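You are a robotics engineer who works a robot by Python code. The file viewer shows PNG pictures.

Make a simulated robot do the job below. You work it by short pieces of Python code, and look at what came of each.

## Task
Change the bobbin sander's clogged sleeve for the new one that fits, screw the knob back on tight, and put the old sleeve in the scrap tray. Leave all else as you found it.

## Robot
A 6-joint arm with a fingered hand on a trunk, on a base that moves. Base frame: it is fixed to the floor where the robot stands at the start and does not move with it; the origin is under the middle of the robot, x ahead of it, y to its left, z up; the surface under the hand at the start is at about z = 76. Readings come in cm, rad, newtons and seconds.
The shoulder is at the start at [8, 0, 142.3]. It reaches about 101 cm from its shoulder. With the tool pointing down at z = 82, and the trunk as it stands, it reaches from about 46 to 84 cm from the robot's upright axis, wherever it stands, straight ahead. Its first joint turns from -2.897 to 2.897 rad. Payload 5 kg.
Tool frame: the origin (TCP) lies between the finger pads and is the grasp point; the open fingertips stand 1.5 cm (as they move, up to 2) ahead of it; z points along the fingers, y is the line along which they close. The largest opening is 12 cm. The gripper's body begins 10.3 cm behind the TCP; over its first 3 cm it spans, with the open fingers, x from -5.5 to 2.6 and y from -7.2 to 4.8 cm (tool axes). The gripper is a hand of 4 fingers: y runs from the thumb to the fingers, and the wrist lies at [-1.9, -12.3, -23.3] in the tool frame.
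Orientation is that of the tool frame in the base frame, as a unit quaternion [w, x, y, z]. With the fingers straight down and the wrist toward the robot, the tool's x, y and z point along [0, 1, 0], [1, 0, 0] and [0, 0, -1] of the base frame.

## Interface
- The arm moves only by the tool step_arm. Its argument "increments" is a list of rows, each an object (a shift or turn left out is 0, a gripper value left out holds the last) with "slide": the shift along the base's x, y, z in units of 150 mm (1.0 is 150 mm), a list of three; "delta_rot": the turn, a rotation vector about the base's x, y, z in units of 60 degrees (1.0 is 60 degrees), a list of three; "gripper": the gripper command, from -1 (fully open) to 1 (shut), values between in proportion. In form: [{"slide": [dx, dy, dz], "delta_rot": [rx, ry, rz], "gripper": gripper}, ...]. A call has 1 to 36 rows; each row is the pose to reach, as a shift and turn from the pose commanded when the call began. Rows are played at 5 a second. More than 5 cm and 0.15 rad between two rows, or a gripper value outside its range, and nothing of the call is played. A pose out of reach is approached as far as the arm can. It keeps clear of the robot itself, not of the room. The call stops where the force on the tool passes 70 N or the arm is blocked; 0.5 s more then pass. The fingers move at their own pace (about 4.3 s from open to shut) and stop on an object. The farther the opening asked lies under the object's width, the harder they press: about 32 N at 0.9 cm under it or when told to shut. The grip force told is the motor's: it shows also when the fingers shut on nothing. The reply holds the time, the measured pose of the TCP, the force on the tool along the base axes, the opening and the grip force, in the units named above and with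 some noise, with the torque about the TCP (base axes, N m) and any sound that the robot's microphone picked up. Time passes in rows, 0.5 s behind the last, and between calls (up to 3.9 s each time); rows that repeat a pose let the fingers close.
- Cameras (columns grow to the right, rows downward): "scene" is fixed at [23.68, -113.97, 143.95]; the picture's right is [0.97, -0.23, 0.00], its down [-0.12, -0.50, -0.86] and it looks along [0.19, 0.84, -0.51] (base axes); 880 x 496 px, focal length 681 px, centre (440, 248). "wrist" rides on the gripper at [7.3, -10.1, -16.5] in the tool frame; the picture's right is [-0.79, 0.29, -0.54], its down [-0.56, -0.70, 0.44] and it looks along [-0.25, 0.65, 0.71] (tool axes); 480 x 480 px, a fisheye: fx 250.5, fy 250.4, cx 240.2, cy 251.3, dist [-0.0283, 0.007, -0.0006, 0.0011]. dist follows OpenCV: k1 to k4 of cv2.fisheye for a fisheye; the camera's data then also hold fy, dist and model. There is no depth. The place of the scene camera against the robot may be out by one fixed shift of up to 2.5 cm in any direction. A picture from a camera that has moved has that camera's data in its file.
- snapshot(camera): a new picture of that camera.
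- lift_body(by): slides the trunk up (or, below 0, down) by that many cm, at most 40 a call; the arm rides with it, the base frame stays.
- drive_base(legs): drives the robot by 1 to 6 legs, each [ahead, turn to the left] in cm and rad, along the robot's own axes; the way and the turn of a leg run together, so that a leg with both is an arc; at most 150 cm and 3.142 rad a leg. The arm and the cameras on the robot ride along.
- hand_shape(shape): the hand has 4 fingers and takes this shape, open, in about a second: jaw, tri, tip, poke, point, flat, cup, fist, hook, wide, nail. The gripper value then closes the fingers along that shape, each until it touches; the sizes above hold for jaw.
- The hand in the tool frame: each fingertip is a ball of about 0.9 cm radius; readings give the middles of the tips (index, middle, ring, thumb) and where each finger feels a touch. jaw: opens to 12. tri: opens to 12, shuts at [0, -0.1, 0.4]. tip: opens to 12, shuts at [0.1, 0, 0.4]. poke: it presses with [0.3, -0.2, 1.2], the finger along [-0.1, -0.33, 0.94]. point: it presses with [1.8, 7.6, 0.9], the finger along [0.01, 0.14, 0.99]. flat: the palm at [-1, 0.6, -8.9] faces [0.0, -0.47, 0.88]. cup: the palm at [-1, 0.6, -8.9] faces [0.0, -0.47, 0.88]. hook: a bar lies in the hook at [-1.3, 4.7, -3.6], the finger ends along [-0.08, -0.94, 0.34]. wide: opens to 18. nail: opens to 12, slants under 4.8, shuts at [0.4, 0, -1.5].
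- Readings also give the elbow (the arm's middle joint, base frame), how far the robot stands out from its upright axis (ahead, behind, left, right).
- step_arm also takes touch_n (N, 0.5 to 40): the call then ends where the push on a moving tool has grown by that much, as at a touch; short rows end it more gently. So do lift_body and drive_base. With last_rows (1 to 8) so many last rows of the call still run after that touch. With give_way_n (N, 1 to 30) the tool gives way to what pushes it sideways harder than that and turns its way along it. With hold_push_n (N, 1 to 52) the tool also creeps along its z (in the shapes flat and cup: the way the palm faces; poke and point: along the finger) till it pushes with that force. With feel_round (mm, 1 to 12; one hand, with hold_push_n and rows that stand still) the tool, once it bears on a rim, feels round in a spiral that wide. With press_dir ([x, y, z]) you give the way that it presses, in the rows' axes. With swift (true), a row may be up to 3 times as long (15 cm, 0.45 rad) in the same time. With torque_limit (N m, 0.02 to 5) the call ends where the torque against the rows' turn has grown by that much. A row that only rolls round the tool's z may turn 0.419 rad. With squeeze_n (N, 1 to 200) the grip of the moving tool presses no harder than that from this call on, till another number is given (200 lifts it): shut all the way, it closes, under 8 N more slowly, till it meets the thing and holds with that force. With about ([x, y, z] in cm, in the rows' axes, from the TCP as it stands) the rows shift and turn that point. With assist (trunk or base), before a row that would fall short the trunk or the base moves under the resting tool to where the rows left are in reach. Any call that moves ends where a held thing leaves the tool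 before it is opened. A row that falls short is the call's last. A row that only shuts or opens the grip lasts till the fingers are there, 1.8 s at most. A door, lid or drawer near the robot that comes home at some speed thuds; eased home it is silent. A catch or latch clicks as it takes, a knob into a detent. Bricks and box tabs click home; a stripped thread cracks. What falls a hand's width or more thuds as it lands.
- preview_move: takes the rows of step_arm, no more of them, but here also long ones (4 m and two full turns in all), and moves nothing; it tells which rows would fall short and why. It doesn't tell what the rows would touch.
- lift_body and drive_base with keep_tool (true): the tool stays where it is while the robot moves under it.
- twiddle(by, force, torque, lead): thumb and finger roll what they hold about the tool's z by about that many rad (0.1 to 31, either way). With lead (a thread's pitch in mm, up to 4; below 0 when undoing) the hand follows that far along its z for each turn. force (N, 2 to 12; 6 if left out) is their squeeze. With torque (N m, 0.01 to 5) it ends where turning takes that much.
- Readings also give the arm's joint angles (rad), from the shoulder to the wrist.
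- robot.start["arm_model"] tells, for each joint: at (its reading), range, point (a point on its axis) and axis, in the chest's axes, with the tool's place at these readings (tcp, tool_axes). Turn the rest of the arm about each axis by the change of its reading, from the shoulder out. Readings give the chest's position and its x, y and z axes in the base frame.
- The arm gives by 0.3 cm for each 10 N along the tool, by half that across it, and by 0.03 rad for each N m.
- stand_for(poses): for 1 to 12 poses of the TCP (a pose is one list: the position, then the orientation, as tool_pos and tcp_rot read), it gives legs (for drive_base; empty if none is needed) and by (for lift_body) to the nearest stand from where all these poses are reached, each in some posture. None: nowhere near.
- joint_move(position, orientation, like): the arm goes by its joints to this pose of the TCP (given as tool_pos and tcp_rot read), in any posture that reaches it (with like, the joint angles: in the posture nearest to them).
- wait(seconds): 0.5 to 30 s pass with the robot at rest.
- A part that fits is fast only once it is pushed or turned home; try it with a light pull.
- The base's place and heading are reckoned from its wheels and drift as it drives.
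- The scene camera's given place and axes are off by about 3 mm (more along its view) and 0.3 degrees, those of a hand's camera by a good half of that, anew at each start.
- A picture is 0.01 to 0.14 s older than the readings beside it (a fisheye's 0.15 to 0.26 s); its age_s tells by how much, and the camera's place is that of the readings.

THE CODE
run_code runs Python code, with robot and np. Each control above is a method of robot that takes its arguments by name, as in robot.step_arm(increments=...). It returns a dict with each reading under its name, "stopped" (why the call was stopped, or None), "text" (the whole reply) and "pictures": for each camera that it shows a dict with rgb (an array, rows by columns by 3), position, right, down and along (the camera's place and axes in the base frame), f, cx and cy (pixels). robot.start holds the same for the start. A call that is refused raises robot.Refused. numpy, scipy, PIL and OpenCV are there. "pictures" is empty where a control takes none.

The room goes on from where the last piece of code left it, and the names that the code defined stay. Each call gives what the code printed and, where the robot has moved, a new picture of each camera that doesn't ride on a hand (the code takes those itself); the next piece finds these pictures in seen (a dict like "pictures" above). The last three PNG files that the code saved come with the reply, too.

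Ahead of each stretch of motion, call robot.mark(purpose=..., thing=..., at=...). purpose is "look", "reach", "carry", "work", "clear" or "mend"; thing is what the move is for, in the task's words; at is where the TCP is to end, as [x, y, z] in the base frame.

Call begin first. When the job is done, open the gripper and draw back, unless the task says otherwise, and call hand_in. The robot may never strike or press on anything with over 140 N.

Request:
begin()

```text
The code runs in /workdir/runs/start0.
time_s: 0.0
tool_pos: [51.32, -49.66, 120.47]
tcp_rot: [-0.001, 0.707, 0.707, 0.001]
contact_force: [0.3, 0.2, 0.0]
moment: [0.04, -0.01, 0.0]
grip_width: 11.96
grasp_force: 0.0
shape: jaw
fingertips: [[0.84, 6.8, 0.4], [-1.4, 6.81, 0.43], [-3.56, 6.88, -0.09], [-0.03, -6.93, 0.15]]
joint angles: [1.03, 0.925, 0.0, 1.492, 0.595, -1.974, -0.667]
elbow: [25.64, -30.02, 121.13]
trunk travel left (down, up): [-70.2, 13.8]
robot x, y, heading: [-0.04, -0.02, -0.001]
stands out: [60.5, 29.6, 33.8, 57.3]
chest position: [-0.08, 0.03, 142.39]
chest axes: [[1.0, 0.0, -0.0001], [0.0, 1.0, 0.0002], [0.0001, -0.0002, 1.0]]
at 0 s; pictures: scene
```

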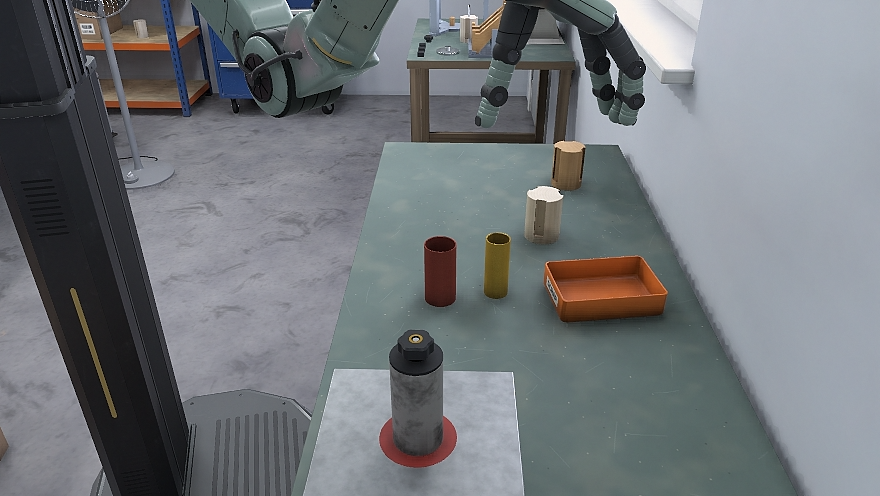

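```python
from PIL import Image
import cv2
print(robot.start.keys())
print(robot.start["arm_model"])
s=robot.snapshot(camera="scene"); w=robot.snapshot(camera="wrist")
S=s["pictures"]["scene"]; W=w["pictures"]["wrist"]
print({k:v for k,v in S.items() if k!='rgb'}); print({k:v for k,v in W.items() if k!='rgb'})
Image.fromarray(W["rgb"]).resize((960,960),Image.LANCZOS).save("w0.png")
Image.fromarray(S["rgb"][300:496,300:560]).resize((1300,980),Image.LANCZOS).save("s0a.png")
Image.fromarray(S["rgb"][120:340,400:700]).resize((1200,880),Image.LANCZOS).save("s0b.png")
```

```text
dict_keys(['stopped', 'text', 'time_s', 'tool_pos', 'tcp_rot', 'contact_force', 'moment', 'grip_width', 'grasp_force', 'shape', 'fingertips', 'joint angles', 'elbow', 'trunk travel left (down, up)', 'robot x, y, heading', 'stands out', 'chest position', 'chest axes', 'pictures', 'arm_model'])
{'at': [1.03027, 0.9245, 0.0, 1.49173, 0.59516, -1.97379, -0.66706], 'range': [[-2.86234, 2.86234], [-1.15192, 2.16421], [0.0, 0.0], [0.03491, 2.56563], [-2.86234, 2.86234], [-2.00713, 2.00713], [-3.00197, 3.00197]], 'point': [[7.99, 0.03, 10.51], [7.99, 0.03, 0.01], [13.01, -8.33, -7.35], [25.91, -29.84, -21.41], [31.12, -38.51, -15.84], [39.0, -51.66, 1.45], [43.22, -51.66, -4.14]], 'axis': [[0.0001, -0.0002, -1.0], [-0.8575, -0.5145, 0.0], [0.0, 0.0, 0.0], [-0.8575, -0.5145, 0.0], [0.3413, -0.5687, 0.7484], [-0.4942, -0.7858, -0.3718], [0.6017, -0.0004, -0.7988]], 'slides': [False, False, False, False, False, False, False], 'tcp': [51.29, -49.72, -21.85], 'tool_axes': [[0.0001, 1.0, -0.0005], [1.0, -0.0001, -0.0002], [-0.0002, -0.0005, -1.0]]}
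{'position': array([  23.68, -113.97,  143.95]), 'right': array([ 0.974 , -0.2265,  0.    ]), 'down': array([-0.1161, -0.4995, -0.8585]), 'along': array([ 0.1944,  0.8362, -0.5129]), 'f': 681.4, 'cx': 440.0, 'cy': 248.0, 'age_s': 0.124}
{'position': array([ 41.22, -42.54, 136.86]), 'right': array([ 0.2872, -0.7894,  0.5426]), 'down': array([-0.7017, -0.559 , -0.4418]), 'along': array([ 0.6521, -0.2538, -0.7144]), 'f': 250.5, 'cx': 240.2, 'cy': 251.3, 'fy': 250.4, 'dist': array([-0.0283,  0.007 , -0.0006,  0.0011]), 'model': 'fisheye', 'age_s': 0.198}
at 0 s; pictures: w0.png, s0a.png, s0b.png
```

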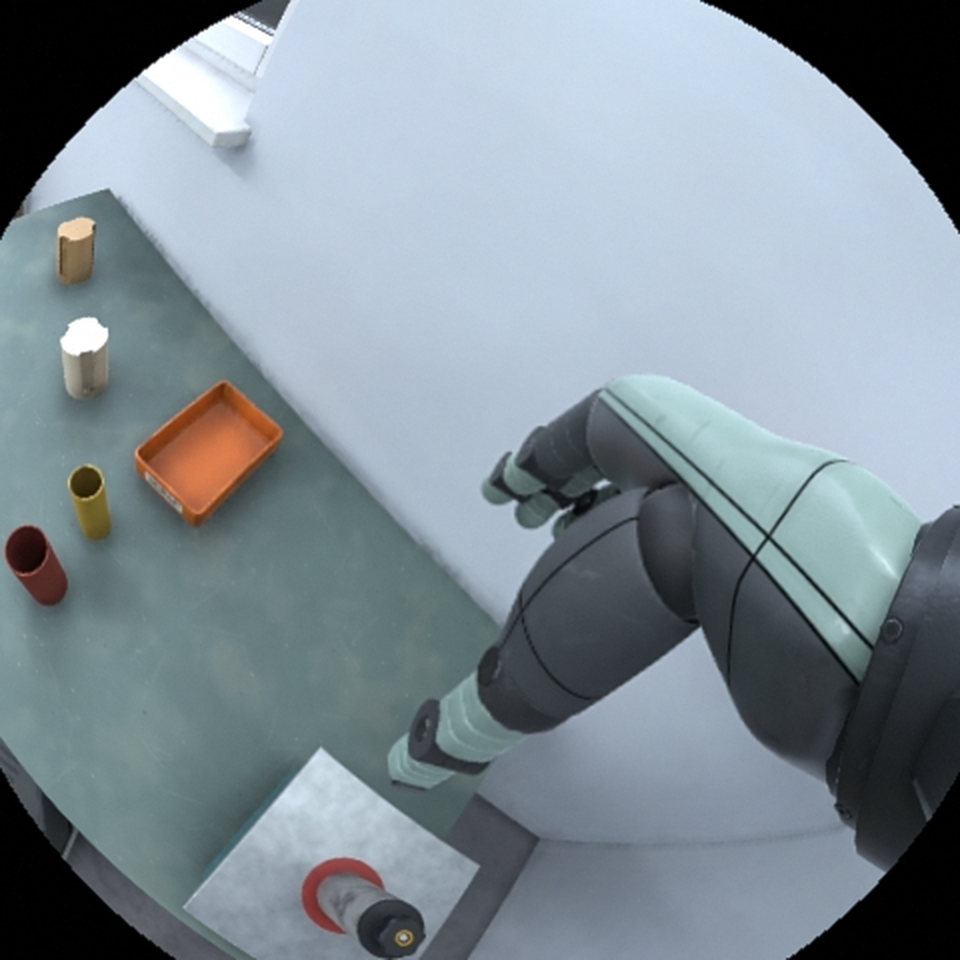

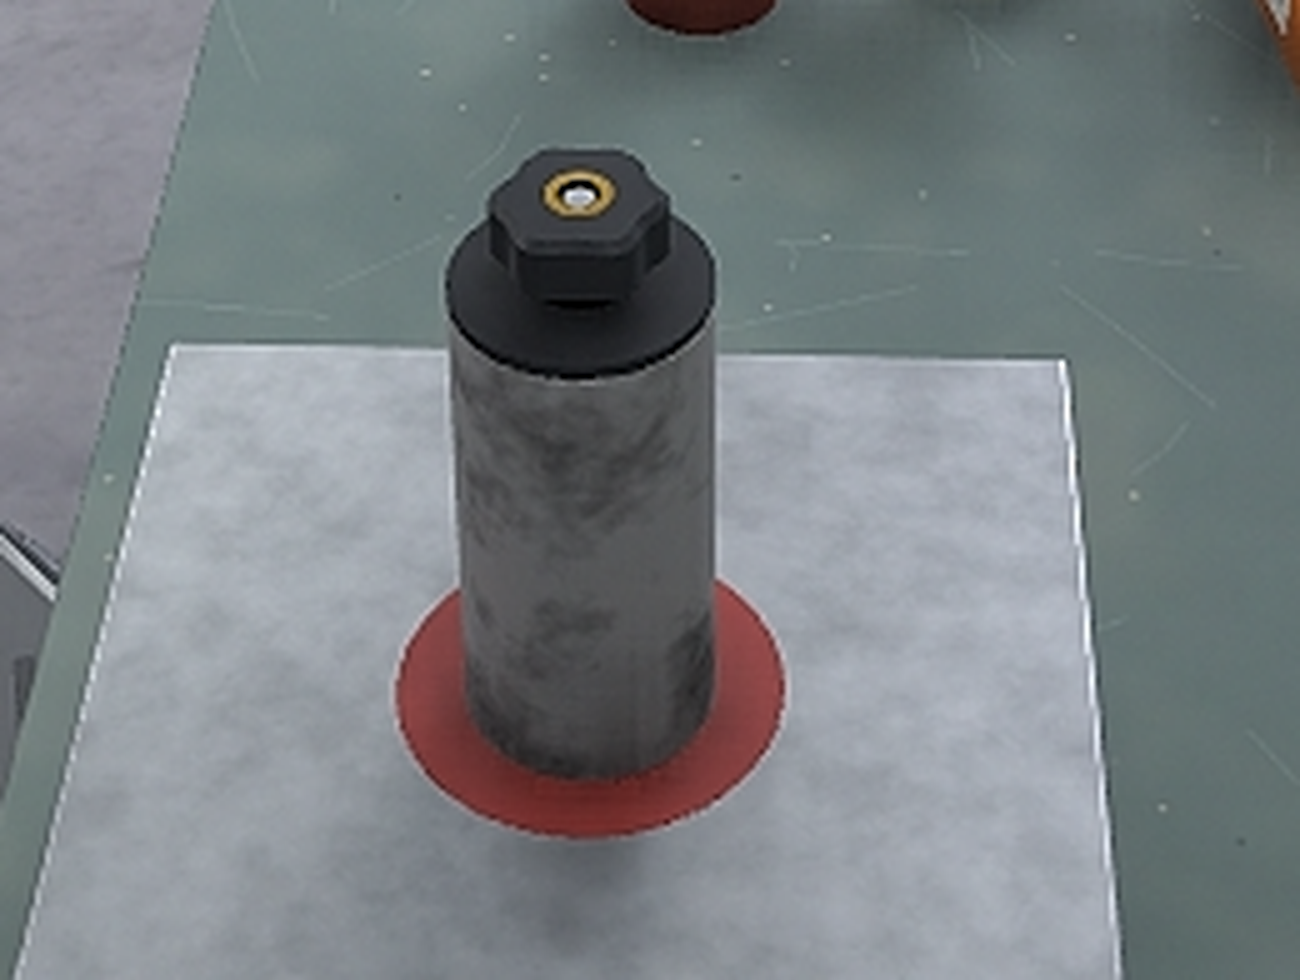

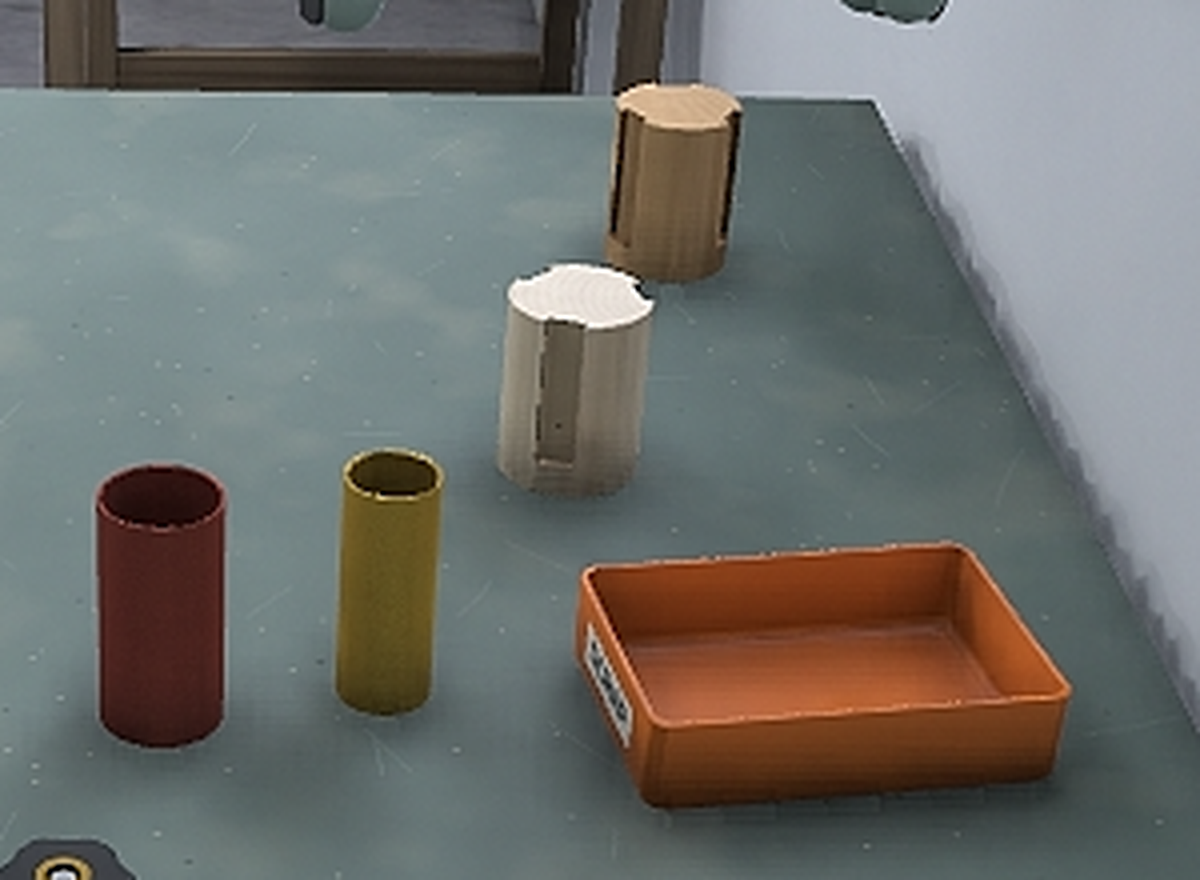

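```python
def ray(C,u,v):
    if C.get('model')=='fisheye':
        K=np.array([[C['f'],0,C['cx']],[0,C['fy'],C['cy']],[0,0,1.]])
        x=(u-C['cx'])/C['f']; y=(v-C['cy'])/C['fy']; td=np.hypot(x,y); t=td; k=C['dist']
        for i in range(20):
            t=td/(1+k[0]*t**2+k[1]*t**4+k[2]*t**6+k[3]*t**8)
        d=np.array([np.sin(t)*x/td,np.sin(t)*y/td,np.cos(t)])
    else:
        d=np.array([(u-C['cx'])/C['f'],(v-C['cy'])/C['f'],1.])
    d=d[0]*C['right']+d[1]*C['down']+d[2]*C['along']
    return np.array(C['position'],float),d/np.linalg.norm(d)
def proj(C,P):
    P=np.atleast_2d(P)-C['position']; x=P@C['right']; y=P@C['down']; z=P@C['along']
    if C.get('model')=='fisheye':
        r=np.hypot(x,y); t=np.arctan2(r,z); k=C['dist']
        td=t*(1+k[0]*t**2+k[1]*t**4+k[2]*t**6+k[3]*t**8)
        return np.stack([C['cx']+C['f']*td*x/r,C['cy']+C['fy']*td*y/r],1)
    return np.stack([C['cx']+C['f']*x/z,C['cy']+C['f']*y/z],1)
def onz(C,u,v,z):
    o,d=ray(C,u,v); return o+d*(z-o[2])/d[2]
def tri(*rs):
    A=np.zeros((3,3));b=np.zeros(3)
    for o,d in rs:
        M=np.eye(3)-np.outer(d,d);A+=M;b+=M@o
    p=np.linalg.solve(A,b)
    return p,[round(float(np.linalg.norm(np.cross(p-o,d))),2) for o,d in rs]
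def crop(C,x0,y0,x1,y1,k,name,gain=1.0,gam=1.0):
    a=C['rgb'][y0:y1,x0:x1].astype(float)/255
    a=(np.clip(a*gain,0,1)**gam*255).astype(np.uint8)
    Image.fromarray(a).resize(((x1-x0)*k,(y1-y0)*k),Image.BICUBIC).save(name)
def avg(cam,n=8):
    ps=[robot.snapshot(camera=cam)["pictures"][cam] for i in range(n)]
    C=dict(ps[-1]); C['rgb']=np.mean([p['rgb'].astype(float) for p in ps],0).round().astype(np.uint8)
    for k in ['position','right','down','along']: C[k]=np.mean([p[k] for p in ps],0)
    return C
np.set_printoptions(precision=2,suppress=True)
S0=avg("scene");W0=avg("wrist")
print(robot.snapshot(camera="scene")['text'])
crop(W0,130,400,230,480,12,"a.png",gam=0.7)
crop(S0,375,320,460,390,14,"b.png",gam=0.6)
crop(W0,0,180,150,310,8,"c.png",gam=0.8)
```

```text
taken
at 0 s; pictures: a.png, b.png, c.png
```

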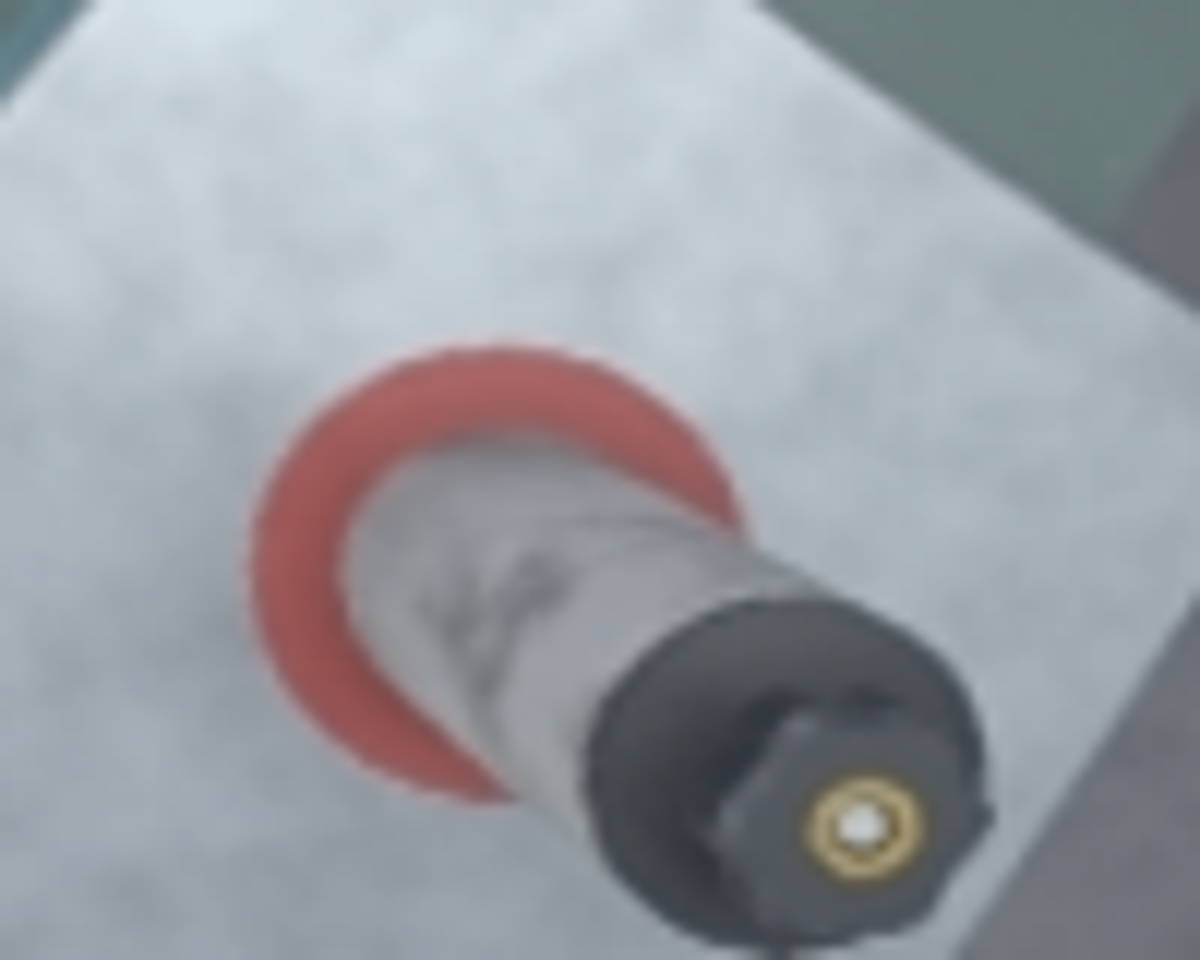

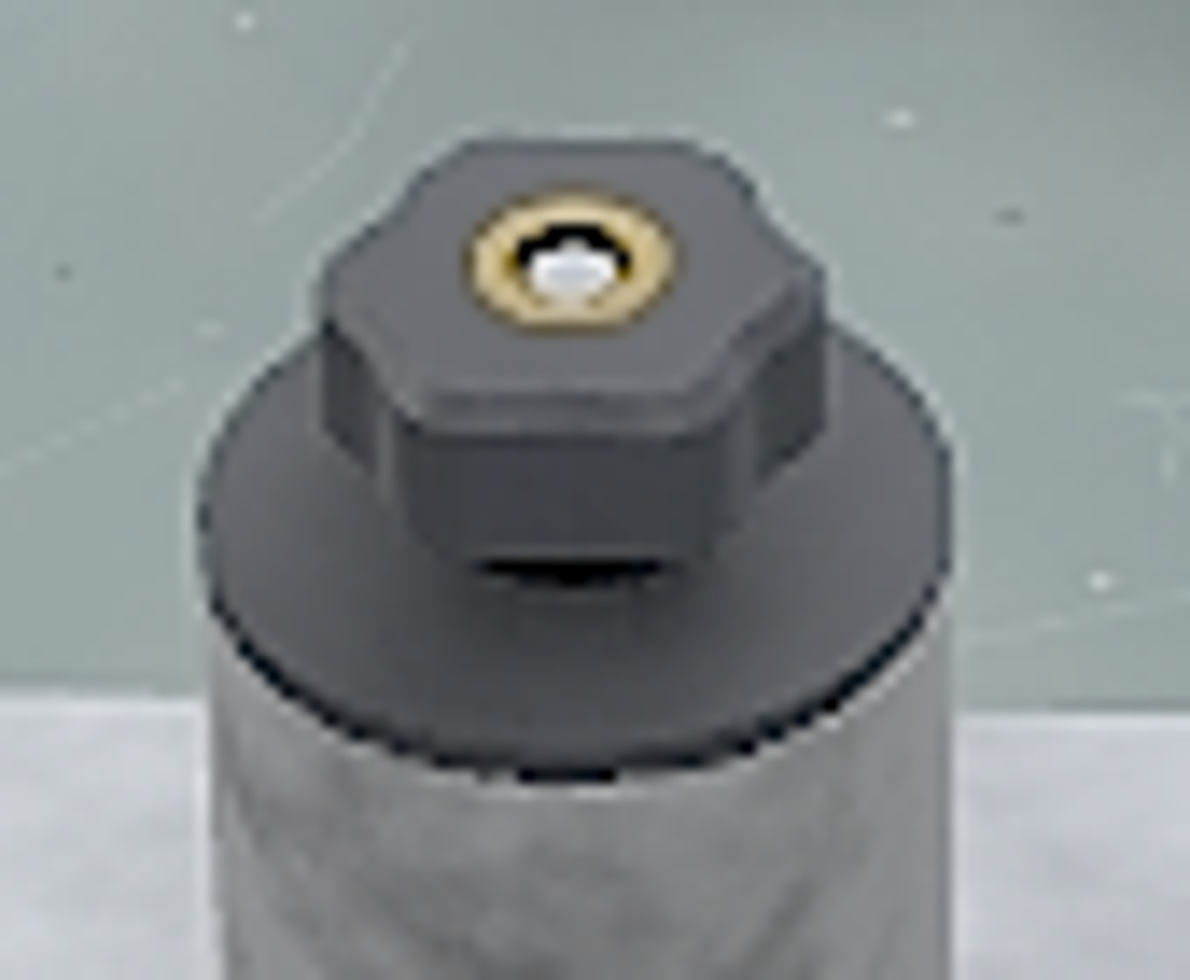

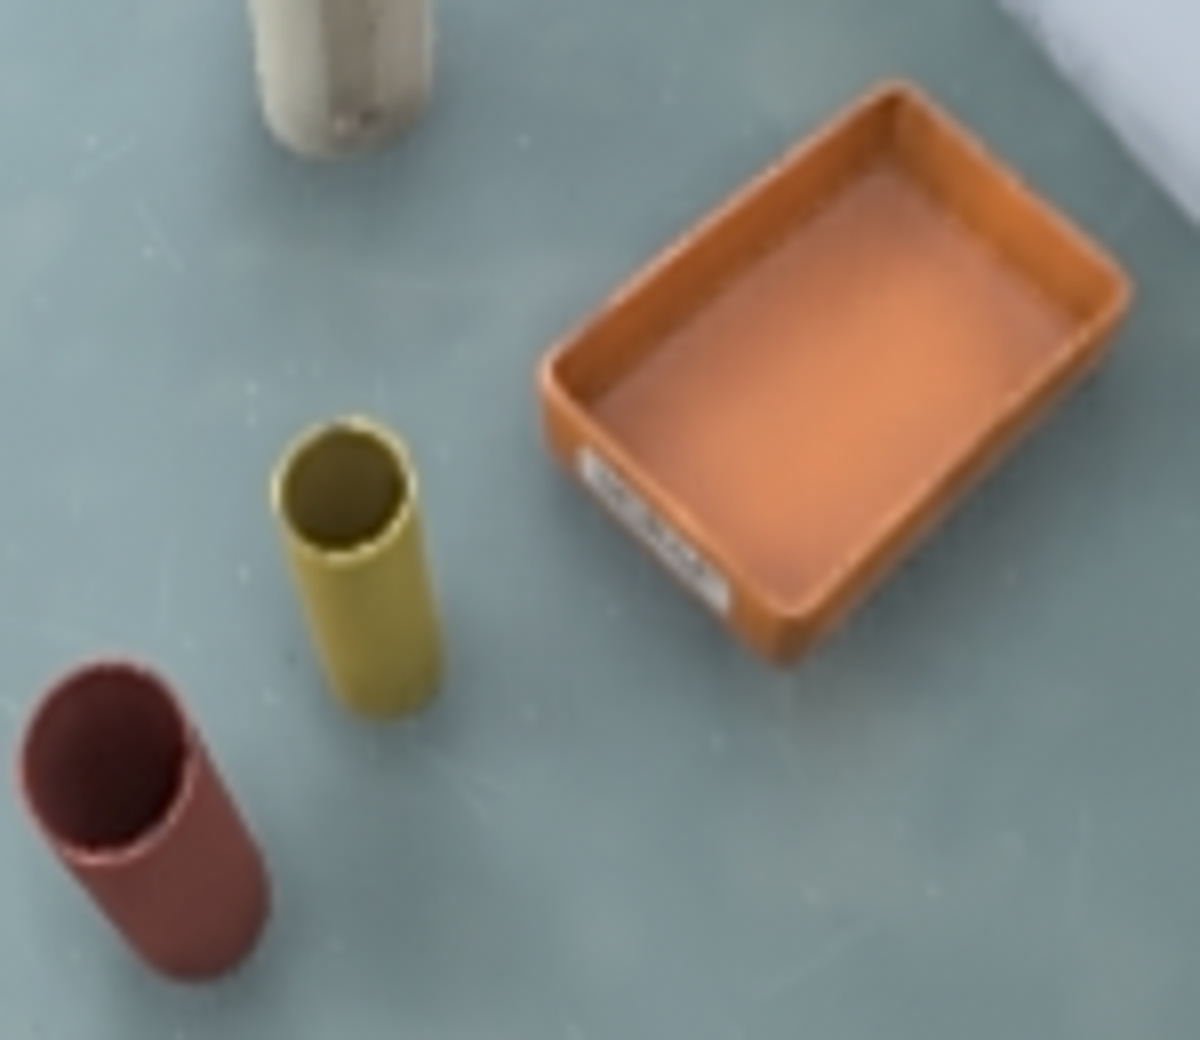

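```python
def cp(x0,y0,k,u,v): return (x0+u/k-0.5,y0+v/k-0.5)
pairs={
'knob':(cp(375,320,14,572,262),cp(130,400,12,866,828)),
'disc':(cp(375,320,14,576,520),cp(130,400,12,787,775)),
'ring':(cp(300,300,5,591,695),cp(130,400,12,500,574)),
'red':(cp(400,120,4,162,496),cp(0,180,8,107,760)),
'yel':(cp(400,120,4,393,474),cp(0,180,8,344,489)),
't1':(cp(400,120,4,586,569),cp(0,180,8,545,370)),
't2':(cp(400,120,4,960,544),cp(0,180,8,897,85)),
't3':(cp(400,120,4,1070,694),cp(0,180,8,1130,288)),
't4':(cp(400,120,4,655,725),cp(0,180,8,790,617)),
'pl':(cp(300,300,5,172,345),(183/2,908/2)),
'pr':(cp(300,300,5,1066,361),(320/2,746/2)),
'white':(cp(400,120,4,581,296),(85/2,335/2)),
'wood':(cp(400,120,4,679,105),(77/2,227/2)),
'corner':(cp(400,120,4,875,99),(108/2,188/2)),
}
for k,(a,b) in pairs.items(): print(k,*tri(ray(S0,*a),ray(W0,*b)))
from scipy.spatial.transform import Rotation as Rot
def Rq(q): return Rot.from_quat([q[1],q[2],q[3],q[0]])
def tips(r): return np.array(r['tool_pos'])+Rq(r['tcp_rot']).apply(np.array(r['fingertips']))
T=tips(robot.start); print(T,proj(S0,T),proj(W0,T))
def draw(C,x0,y0,x1,y1,k,name,pts=(),gam=0.8):
    a=C['rgb'][y0:y1,x0:x1].astype(float)/255
    a=(a**gam*255).astype(np.uint8)
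    a=cv2.resize(a,None,fx=k,fy=k,interpolation=cv2.INTER_CUBIC)
    cols=[(255,0,0),(0,255,0),(0,80,255),(255,255,0),(255,0,255),(0,255,255)]
    for i,P in enumerate(pts):
        for u,v in proj(C,P):
            cv2.circle(a,(int((u-x0+.5)*k),int((v-y0+.5)*k)),2,cols[i%6],-1)
    Image.fromarray(a).save(name)
draw(S0,460,40,660,140,6,"a.png",[T])
draw(W0,170,200,330,410,5,"b.png",[T])
```

```text
knob [ 33.76 -61.96 101.96] [0.47, 0.47]
disc [ 33.77 -61.93  99.61] [0.48, 0.48]
ring [ 33.76 -61.87  88.1 ] [0.45, 0.45]
red [ 46.61 -17.76  85.75] [0.55, 0.55]
yel [ 56.64 -18.33  85.96] [0.62, 0.62]
t1 [ 66.04 -17.9   79.68] [0.63, 0.63]
t2 [ 83.04 -19.95  79.98] [0.59, 0.59]
t3 [ 82.   -31.67  79.8 ] [0.56, 0.56]
t4 [ 64.61 -29.64  79.5 ] [0.62, 0.62]
pl [ 25.91 -48.5   88.2 ] [0.39, 0.39]
pr [ 47.28 -53.96  88.31] [0.52, 0.52]
white [71.6  -1.61 84.87] [0.75, 0.75]
wood [85.37 19.48 85.35] [0.85, 0.85]
corner [107.85  38.93  75.85] [0.63, 0.63]
[[ 58.12 -48.82 120.07]
 [ 58.13 -51.06 120.04]
 [ 58.2  -53.22 120.55]
 [ 44.39 -49.69 120.32]] [[614.36  99.11]
 [623.8  106.2 ]
 [634.71 108.18]
 [494.71 109.32]] [[247.33 241.82]
 [264.49 254.56]
 [283.59 263.57]
 [205.66 380.81]]
at 0 s; pictures: a.png, b.png
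```

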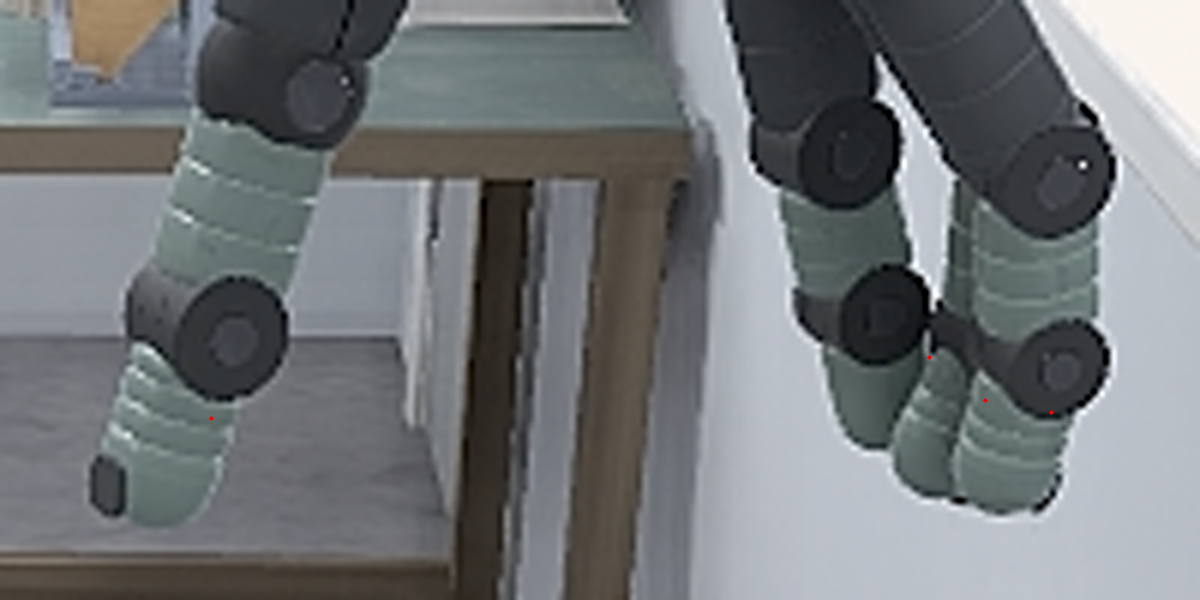

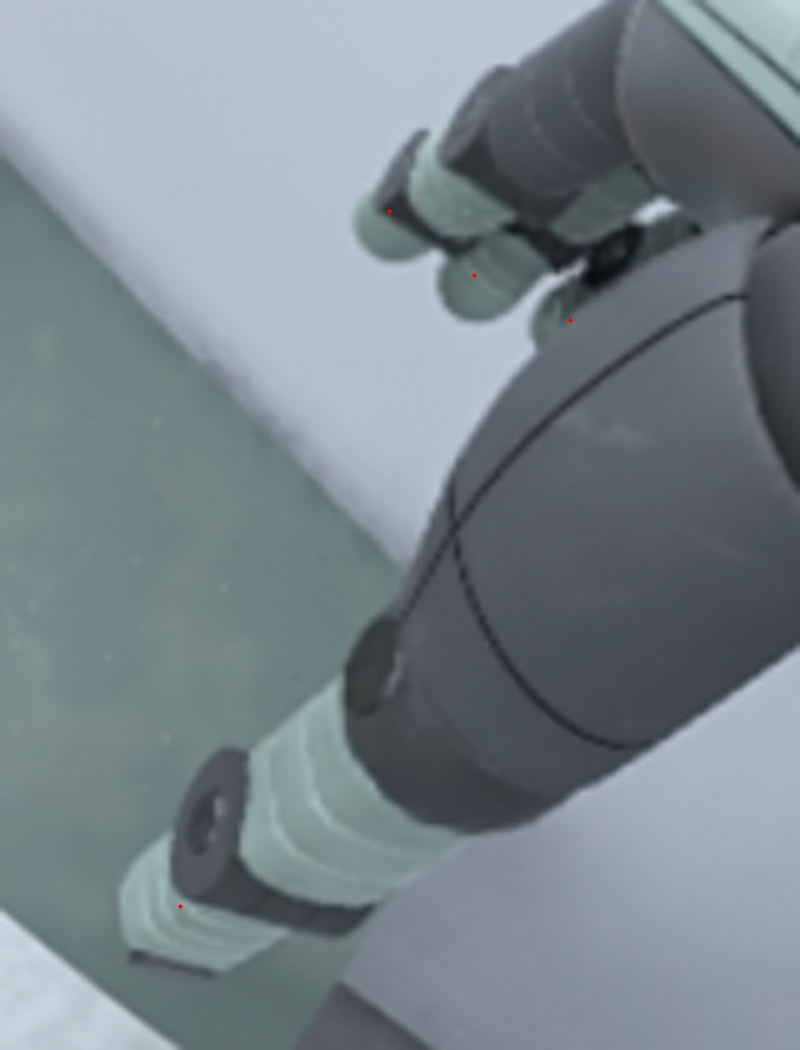

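```python
from scipy.optimize import least_squares
tp=[cp(460,40,6,877,400),cp(460,40,6,940,448),cp(460,40,6,1005,462),cp(460,40,6,162,472)]
def adj(C,dp,dr):
    C=dict(C);R=Rot.from_rotvec(dr);C['position']=np.array(C['position'])+dp
    for k in ['right','down','along']:C[k]=R.apply(C[k])
    return C
def res(x):
    Sa=adj(S0,x[:3],x[3:6]);Wa=adj(W0,x[6:9],x[9:12]);r=[]
    for k,(a,b) in pairs.items():
        p,_=tri(ray(Sa,*a),ray(Wa,*b))
        r+=list((proj(Sa,p)[0]-a)/0.5)+list((proj(Wa,p)[0]-b)/0.5)
    r+=list(((proj(Sa,T)-np.array(tp))/1.0).ravel())
    r+=list(x[:3]/1.5)+list(x[3:6]/0.005)+list(x[6:9]/0.2)+list(x[9:12]/0.003)
    return np.array(r)
f=least_squares(res,np.zeros(12));x=f.x;print(x[:3],x[3:6]*57.3,x[6:9],x[9:]*57.3,f.cost, np.sqrt(np.diag(np.linalg.inv(f.jac.T@f.jac)))[:3])
Sa=adj(S0,x[:3],x[3:6]);Wa=adj(W0,x[6:9],x[9:12])
P={}
for k,(a,b) in pairs.items(): P[k],e=tri(ray(Sa,*a),ray(Wa,*b));print(k,P[k],e)
def circ(c,r,n=48): t=np.linspace(0,2*np.pi,n,endpoint=False);return np.array(c)+np.stack([r*np.cos(t),r*np.sin(t),0*t],1)
for k,wd in [('disc',(955-198)/14),('red',(228-97)/4),('yel',(443-343)/4),('knob',(830-315)/14),('ring',(787-395)/5)]:
    print(k,wd*((P[k]-Sa['position'])@Sa['along'])/Sa['f'])
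draw(Sa,400,220,540,320,9,"a.png",[circ(P['red'],2.65),circ([*P['red'][:2],76],2.65),circ(P['yel'],2.05),circ([*P['yel'][:2],76],2.05)])
draw(Sa,360,320,480,480,7,"b.png",[circ(P['disc'],2.65),circ([*P['disc'][:2],P['ring'][2]],2.65),circ(P['knob'],1.8)])
```

```text
[0.94 0.73 0.54] [ 0.08  0.14 -0.22] [-0.15  0.04  0.07] [-0.02 -0.02  0.04] 4.295410094134222 [0.26 0.44 0.3 ]
knob [ 34.28 -61.53 102.92] [0.0, 0.0]
disc [ 34.28 -61.52 100.6 ] [0.02, 0.02]
ring [ 34.24 -61.51  89.25] [0.0, 0.0]
red [ 46.83 -18.62  87.4 ] [0.01, 0.01]
yel [ 56.73 -18.96  87.3 ] [0.0, 0.0]
t1 [ 66.08 -18.37  80.87] [0.0, 0.0]
t2 [ 83.16 -20.12  80.74] [0.03, 0.03]
t3 [ 82.08 -31.77  80.58] [0.03, 0.03]
t4 [ 64.67 -29.9   80.64] [0.02, 0.02]
pl [ 26.58 -48.4   89.59] [0.01, 0.01]
pr [ 47.55 -53.81  89.41] [0.01, 0.01]
white [71.67 -2.19 85.87] [0.07, 0.07]
wood [85.77 19.42 85.84] [0.13, 0.13]
corner [108.78  39.63  75.86] [0.08, 0.08]
disc 5.366308289108471
red 5.41770277407494
yel 4.198462500615816
knob 3.585800337390173
ring 8.448987436876763
at 0 s; pictures: a.png, b.png
```

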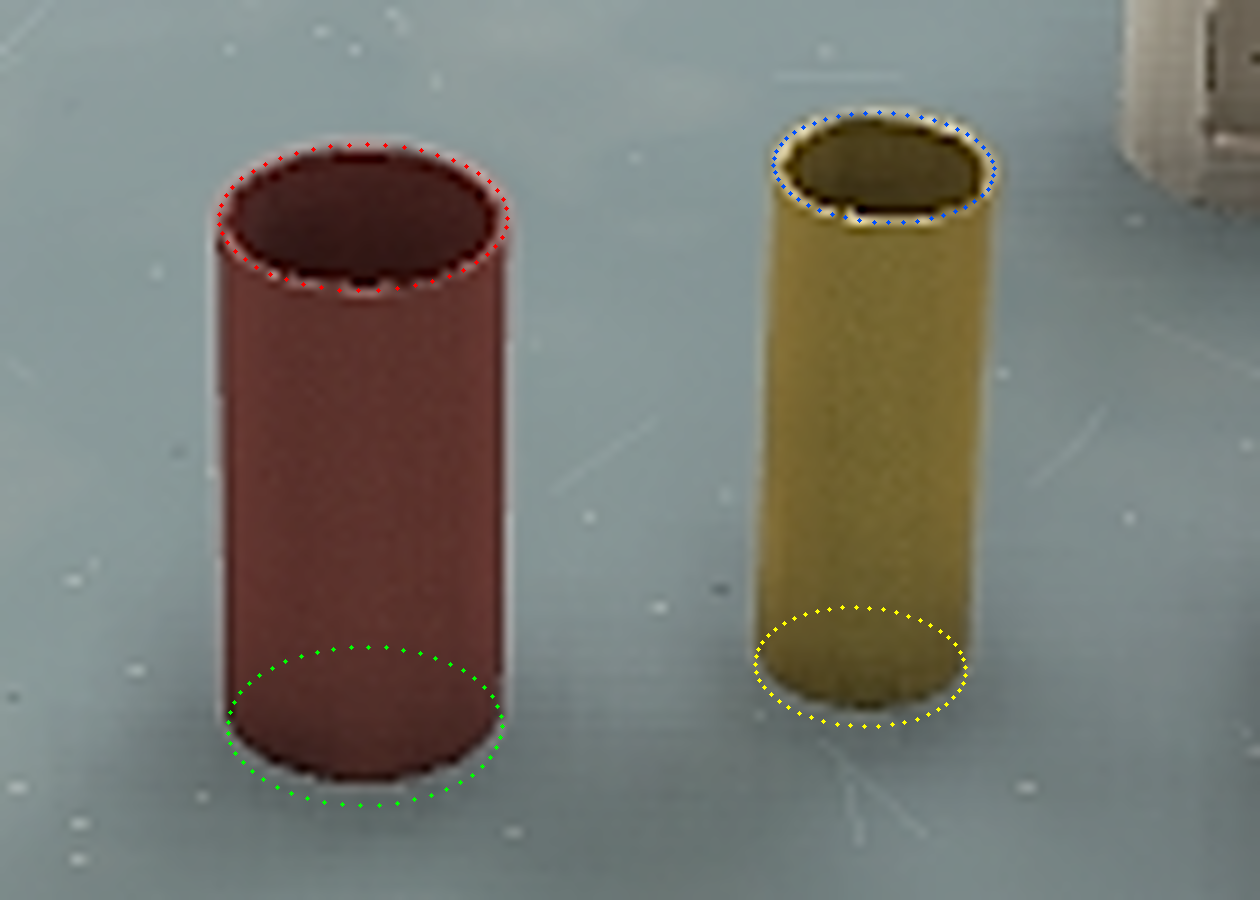

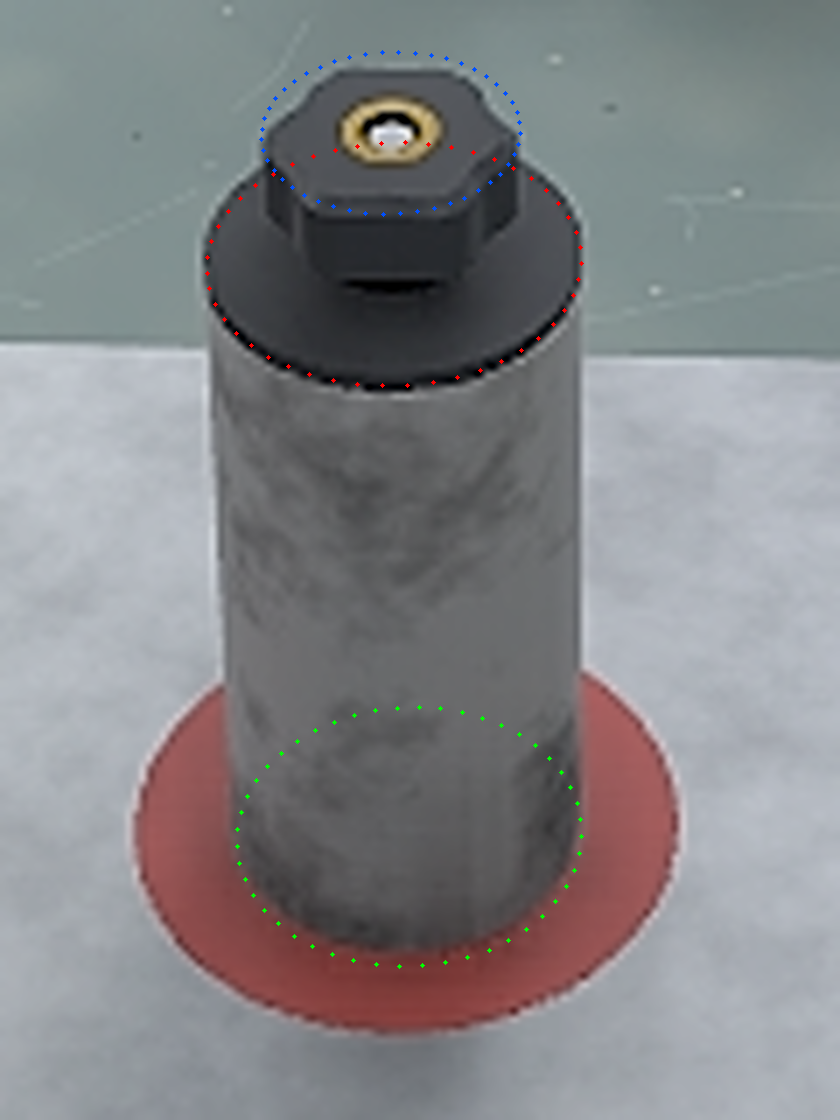

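```python
AM=robot.start['arm_model']
def fk(q):
    R=np.eye(3);t=np.zeros(3)
    for i in range(7):
        a=np.array(AM['axis'][i]);p=np.array(AM['point'][i])
        Ri=Rot.from_rotvec(a*(q[i]-AM['at'][i])).as_matrix()
        t=t+R@(p-Ri@p);R=R@Ri
    return R@np.array(AM['tcp'])+t,R@np.array(AM['tool_axes']).T
R0=Rot.from_matrix(np.array([[0,1,0],[1,0,0],[0,0,-1.]]).T)
def Ry(deg): return Rot.from_euler('z',deg,degrees=True)*R0
def ik(p,R,q0=None,cz=142.39):
    q0=np.array(AM['at'] if q0 is None else q0)
    def r(x):
        q=np.insert(x,2,0);pp,RR=fk(q)
        return np.r_[pp+[0,0,cz]-p,30*(Rot.from_matrix(RR)*R.inv()).as_rotvec()]
    f=least_squares(r,np.delete(q0,2));return np.insert(f.x,2,0),round(f.cost,3)
for nm,p in [('knob',[34.3,-61.5,102.4]),('high',[34.3,-61.5,113]),('red',[46.8,-18.6,85]),('tray',[73,-25,85]),('park',[43,-57,91])]:
    for y in [-103,-73,-43,-13,17,47]:
        print(nm,y,*ik(np.array(p),Ry(y)))
# knob corners
for uv in [(480,135),(705,140),(830,295),(725,425),(410,425),(315,290)]:
    p=onz(Sa,*cp(375,320,14,*uv),102.75)-P['knob'];print(p,np.hypot(*p[:2]),np.degrees(np.arctan2(p[1],p[0])))
print(onz(Wa,478/2,865/2,89.3),onz(Wa,490/2,778/2,76.2),onz(Wa,448/2,838/2,76.2))
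```

```text
knob -103 [ 1.07  0.58  0.    1.57 -0.41 -1.63  0.6 ] 0.0
knob -73 [ 1.18  0.54  0.    1.63 -0.06 -1.53  0.08] 0.0
knob -43 [ 1.29  0.6   0.    1.54  0.31 -1.56 -0.45] 0.0
knob -13 [ 1.35  0.73  0.    1.29  0.58 -1.68 -0.95] 0.0
knob 17 [ 1.35  0.92  0.    0.9   0.67 -1.82 -1.47] 0.0
knob 47 [ 1.31  1.26  0.    0.21  0.55 -1.79 -2.1 ] 0.379
high -103 [ 1.07  0.72  0.    1.66 -0.43 -1.84  0.5 ] 0.0
high -73 [ 1.18  0.69  0.    1.72 -0.06 -1.77  0.06] 0.0
high -43 [ 1.29  0.74  0.    1.63  0.32 -1.78 -0.38] 0.0
high -13 [ 1.35  0.85  0.    1.39  0.6  -1.86 -0.83] 0.0
high 17 [ 1.35  1.02  0.    1.03  0.72 -1.99 -1.33] 0.0
high 47 [ 1.31  1.29  0.    0.43  0.6  -2.02 -1.94] 0.0
red -103 [ 0.16  0.07  0.    1.8  -0.67 -1.85  1.44] 0.0
red -73 [ 0.22 -0.08  0.    1.96 -0.55 -1.53  0.98] 0.0
red -43 [ 0.39 -0.16  0.    2.04 -0.22 -1.27  0.36] 0.0
red -13 [ 0.59 -0.14  0.    2.02  0.23 -1.28 -0.36] 0.0
red 17 [ 0.72 -0.02  0.    1.9   0.54 -1.51 -0.94] 0.0
red 47 [ 0.74  0.13  0.    1.72  0.66 -1.79 -1.39] 0.0
tray -103 [ 0.19  1.01  0.    0.21 -0.67 -1.31  1.82] 0.006
tray -73 [ 0.23  0.63  0.    0.95 -0.58 -1.27  1.13] 0.0
tray -43 [ 0.32  0.51  0.    1.15 -0.29 -1.09  0.49] 0.0
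tray -13 [ 0.43  0.52  0.    1.14  0.14 -1.03 -0.24] 0.0
tray 17 [ 0.52  0.66  0.    0.9   0.5  -1.13 -0.93] 0.0
tray 47 [ 0.55  1.01  0.    0.21  0.7  -1.15 -1.63] 0.271
park -103 [ 0.89  0.52  0.    1.33 -0.5  -1.43  0.87] 0.0
park -73 [ 1.    0.45  0.    1.44 -0.17 -1.27  0.27] 0.0
park -43 [ 1.11  0.48  0.    1.39  0.23 -1.26 -0.36] 0.0
park -13 [ 1.19  0.61  0.    1.16  0.53 -1.39 -0.95] 0.0
park 17 [ 1.21  0.84  0.    0.73  0.64 -1.53 -1.52] 0.0
park 47 [ 1.18  1.11  0.    0.21  0.58 -1.56 -2.07] 2.684
[-0.31  1.79 -0.17] 1.8130655999048457 99.90415445677705
[ 1.23  1.36 -0.17] 1.8329227891156104 47.67925780466737
[ 1.71 -0.56 -0.17] 1.798881671916695 -18.21571769313517
[ 0.7  -1.77 -0.17] 1.9038437257984604 -68.51998698756451
[-1.4  -1.27 -0.17] 1.8865468940120567 -137.7066959562686
[-1.77  0.33 -0.17] 1.7966866688936276 169.4567295992588
[ 41.89 -74.66  89.3 ] [ 55.05 -80.9   76.2 ] [ 44.62 -77.62  76.2 ]
at 0 s; pictures: none, as the robot has not moved
```

```python
from scipy.interpolate import PchipInterpolator
last=robot.start
def yawof(r): 
    y=Rq(r['tcp_rot']).apply([0,1,0]);return np.degrees(np.arctan2(y[1],y[0]))
def show(r):
    global last
    last=r
    skip=('elbow','trunk travel','stands out','chest axes','robot x','tcp_rot')
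    print('\n'.join(l for l in r['text'].split('\n') if not l.startswith(skip)))
    print('yaw %.1f'%yawof(r),'z axis',np.round(Rq(r['tcp_rot']).apply([0,0,1]),4).tolist(),'| stopped:',r['stopped']);print('--')
    return r
def gv(w): return float(np.clip(1-w/6,-1,1))
def mkrows(wps,R=None,w=None,step=3.5,n=None,p0=None,R00=None,rstep=0.11,rspan=(0,1)):
    p0=np.array(last['tool_pos'] if p0 is None else p0,float)
    Rs=Rq(last['tcp_rot']) if R00 is None else R00
    pts=np.array([p0]+[np.array(p,float) for p in wps])
    d=np.r_[0,np.cumsum(np.linalg.norm(np.diff(pts,axis=0),axis=1)+1e-6)]
    f=PchipInterpolator(d,pts)
    rv=np.zeros(3) if R is None else (R*Rs.inv()).as_rotvec()
    if n is None: n=int(max(2,np.ceil(1.25*d[-1]/step),np.ceil(1.25*np.linalg.norm(rv)/rstep/(rspan[1]-rspan[0]))))
    rows=[]
    for i in range(1,n+1):
        t=i/n; s=0.5*t+0.5*(3*t*t-2*t**3)
        sr=np.clip((s-rspan[0])/(rspan[1]-rspan[0]),0,1)
        row={'slide':((f(s*d[-1])-p0)/15).tolist(),'delta_rot':(rv*sr/(np.pi/3)).tolist()}
        if w is not None: row['gripper']=gv(w)
        rows.append(row)
    return rows
def go(wps,R=None,w=None,step=3.5,n=None,rspan=(0,1),p0=None,R00=None,**kw):
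    return show(robot.step_arm(increments=mkrows(wps,R,w,step,n,p0=p0,R00=R00,rspan=rspan),**kw))
robot.mark(purpose="reach",thing="knob",at=[34.3,-61.5,102.4])
show(robot.hand_shape(shape="tip"))
r=go([[38,-59,111.5],[34.3,-61.5,106]],Ry(-45),w=5.5,n=13)
S1=avg("scene");W1=avg("wrist");r1=r
draw(W1,0,0,480,480,2,"a.png",[tips(r),circ(P['disc'],2.68),P['knob']])
S1a=adj(S1,x[:3],x[3:6])
draw(S1a,330,220,500,400,6,"b.png",[tips(r),circ(P['disc'],2.68),P['knob']])
```

```text
time_s: 0.9
tool_pos: [51.31, -49.67, 120.48]
contact_force: [-0.7, -0.4, -0.2]
moment: [-0.03, 0.0, 0.02]
grip_width: 11.58
grasp_force: 0.0
shape: tip
fingertips: [[-0.02, 6.41, 0.43], [-1.29, -0.44, -5.0], [-3.33, -0.81, -6.3], [0.03, -6.97, 0.22]]
joint angles: [1.03, 0.925, 0.0, 1.492, 0.595, -1.974, -0.667]
chest position: [-0.09, 0.03, 142.39]
yaw 0.0 z axis [0.0, 0.0028, -1.0] | stopped: None
--
time_s: 4.0
tool_pos: [34.32, -61.6, 105.92]
contact_force: [0.6, 0.0, -0.9]
moment: [0.04, -0.03, 0.01]
grip_width: 5.47
grasp_force: 0.1
shape: tip
fingertips: [[-0.01, 3.6, 0.46], [-1.23, -0.39, -5.51], [-3.25, -0.9, -6.48], [-0.06, -3.8, 0.4]]
joint angles: [1.279, 0.632, 0.0, 1.59, 0.284, -1.63, -0.389]
joints allow a turn about the tool's z of: [1.92, -1.571]
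chest position: [-0.11, 0.04, 142.39]
yaw -45.1 z axis [-0.0022, -0.0052, -1.0] | stopped: None
--
at 4 s; pictures: scene, a.png, b.png
```

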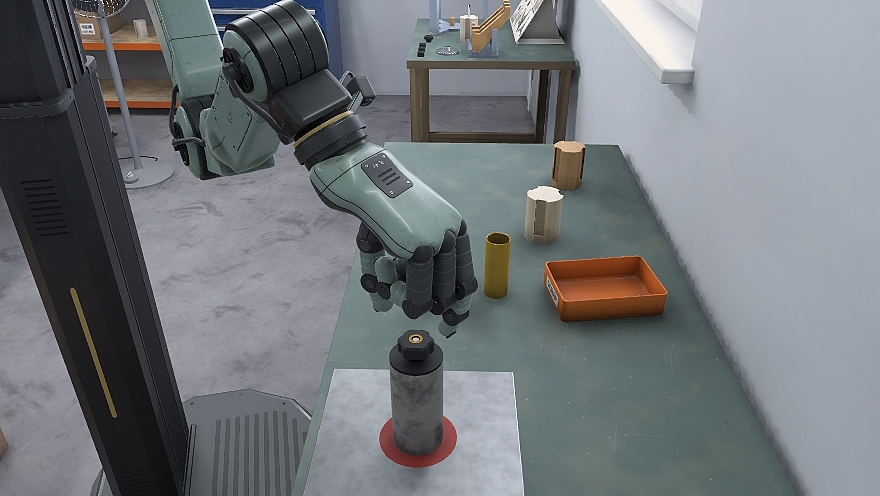

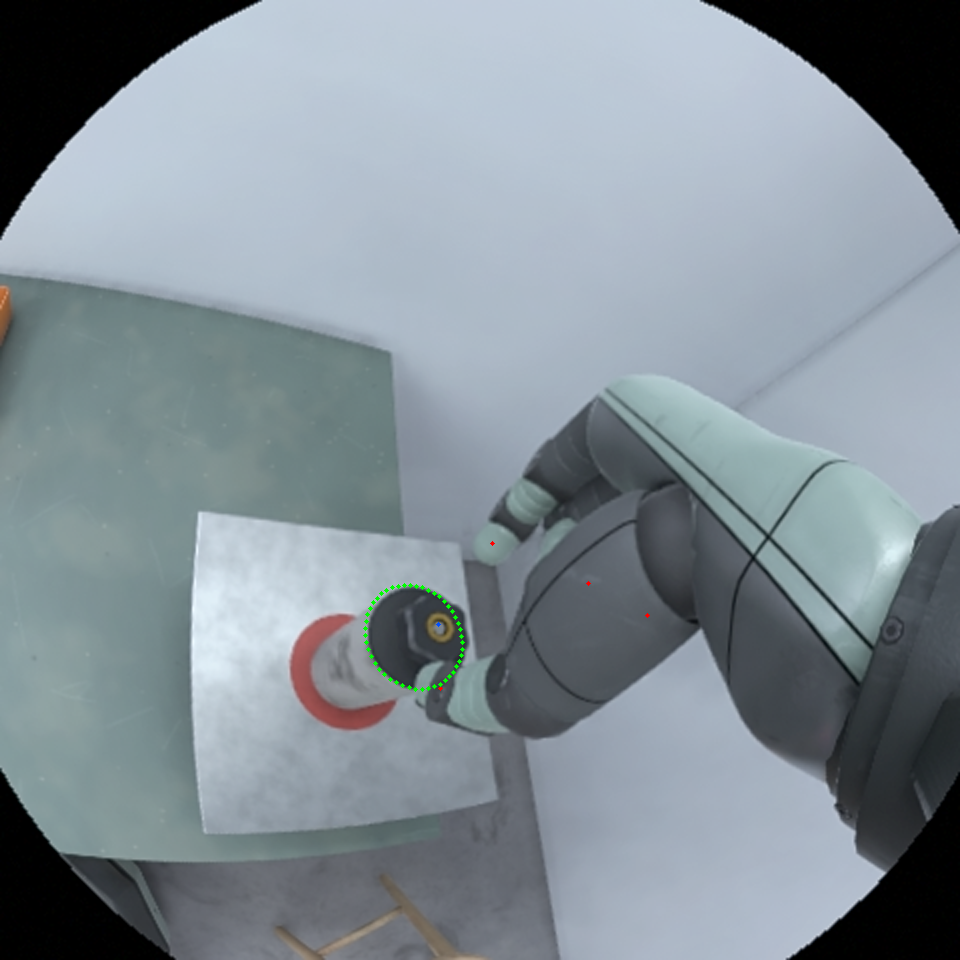

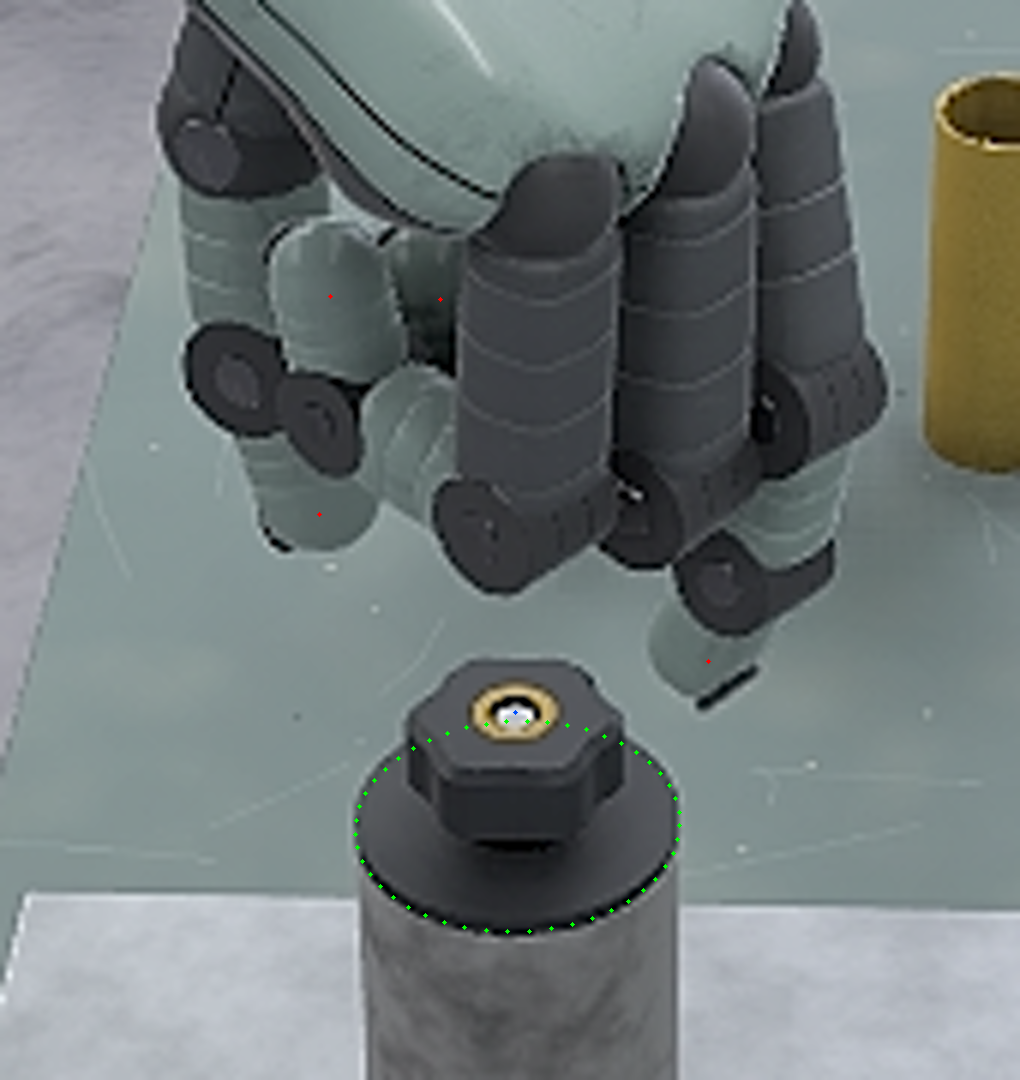

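```python
crop(W1,135,250,275,380,8,"a.png",gam=0.7)
crop(W1,80,240,270,430,6,"b.png",gam=1)
```

```text
at 4 s; pictures: a.png, b.png
```

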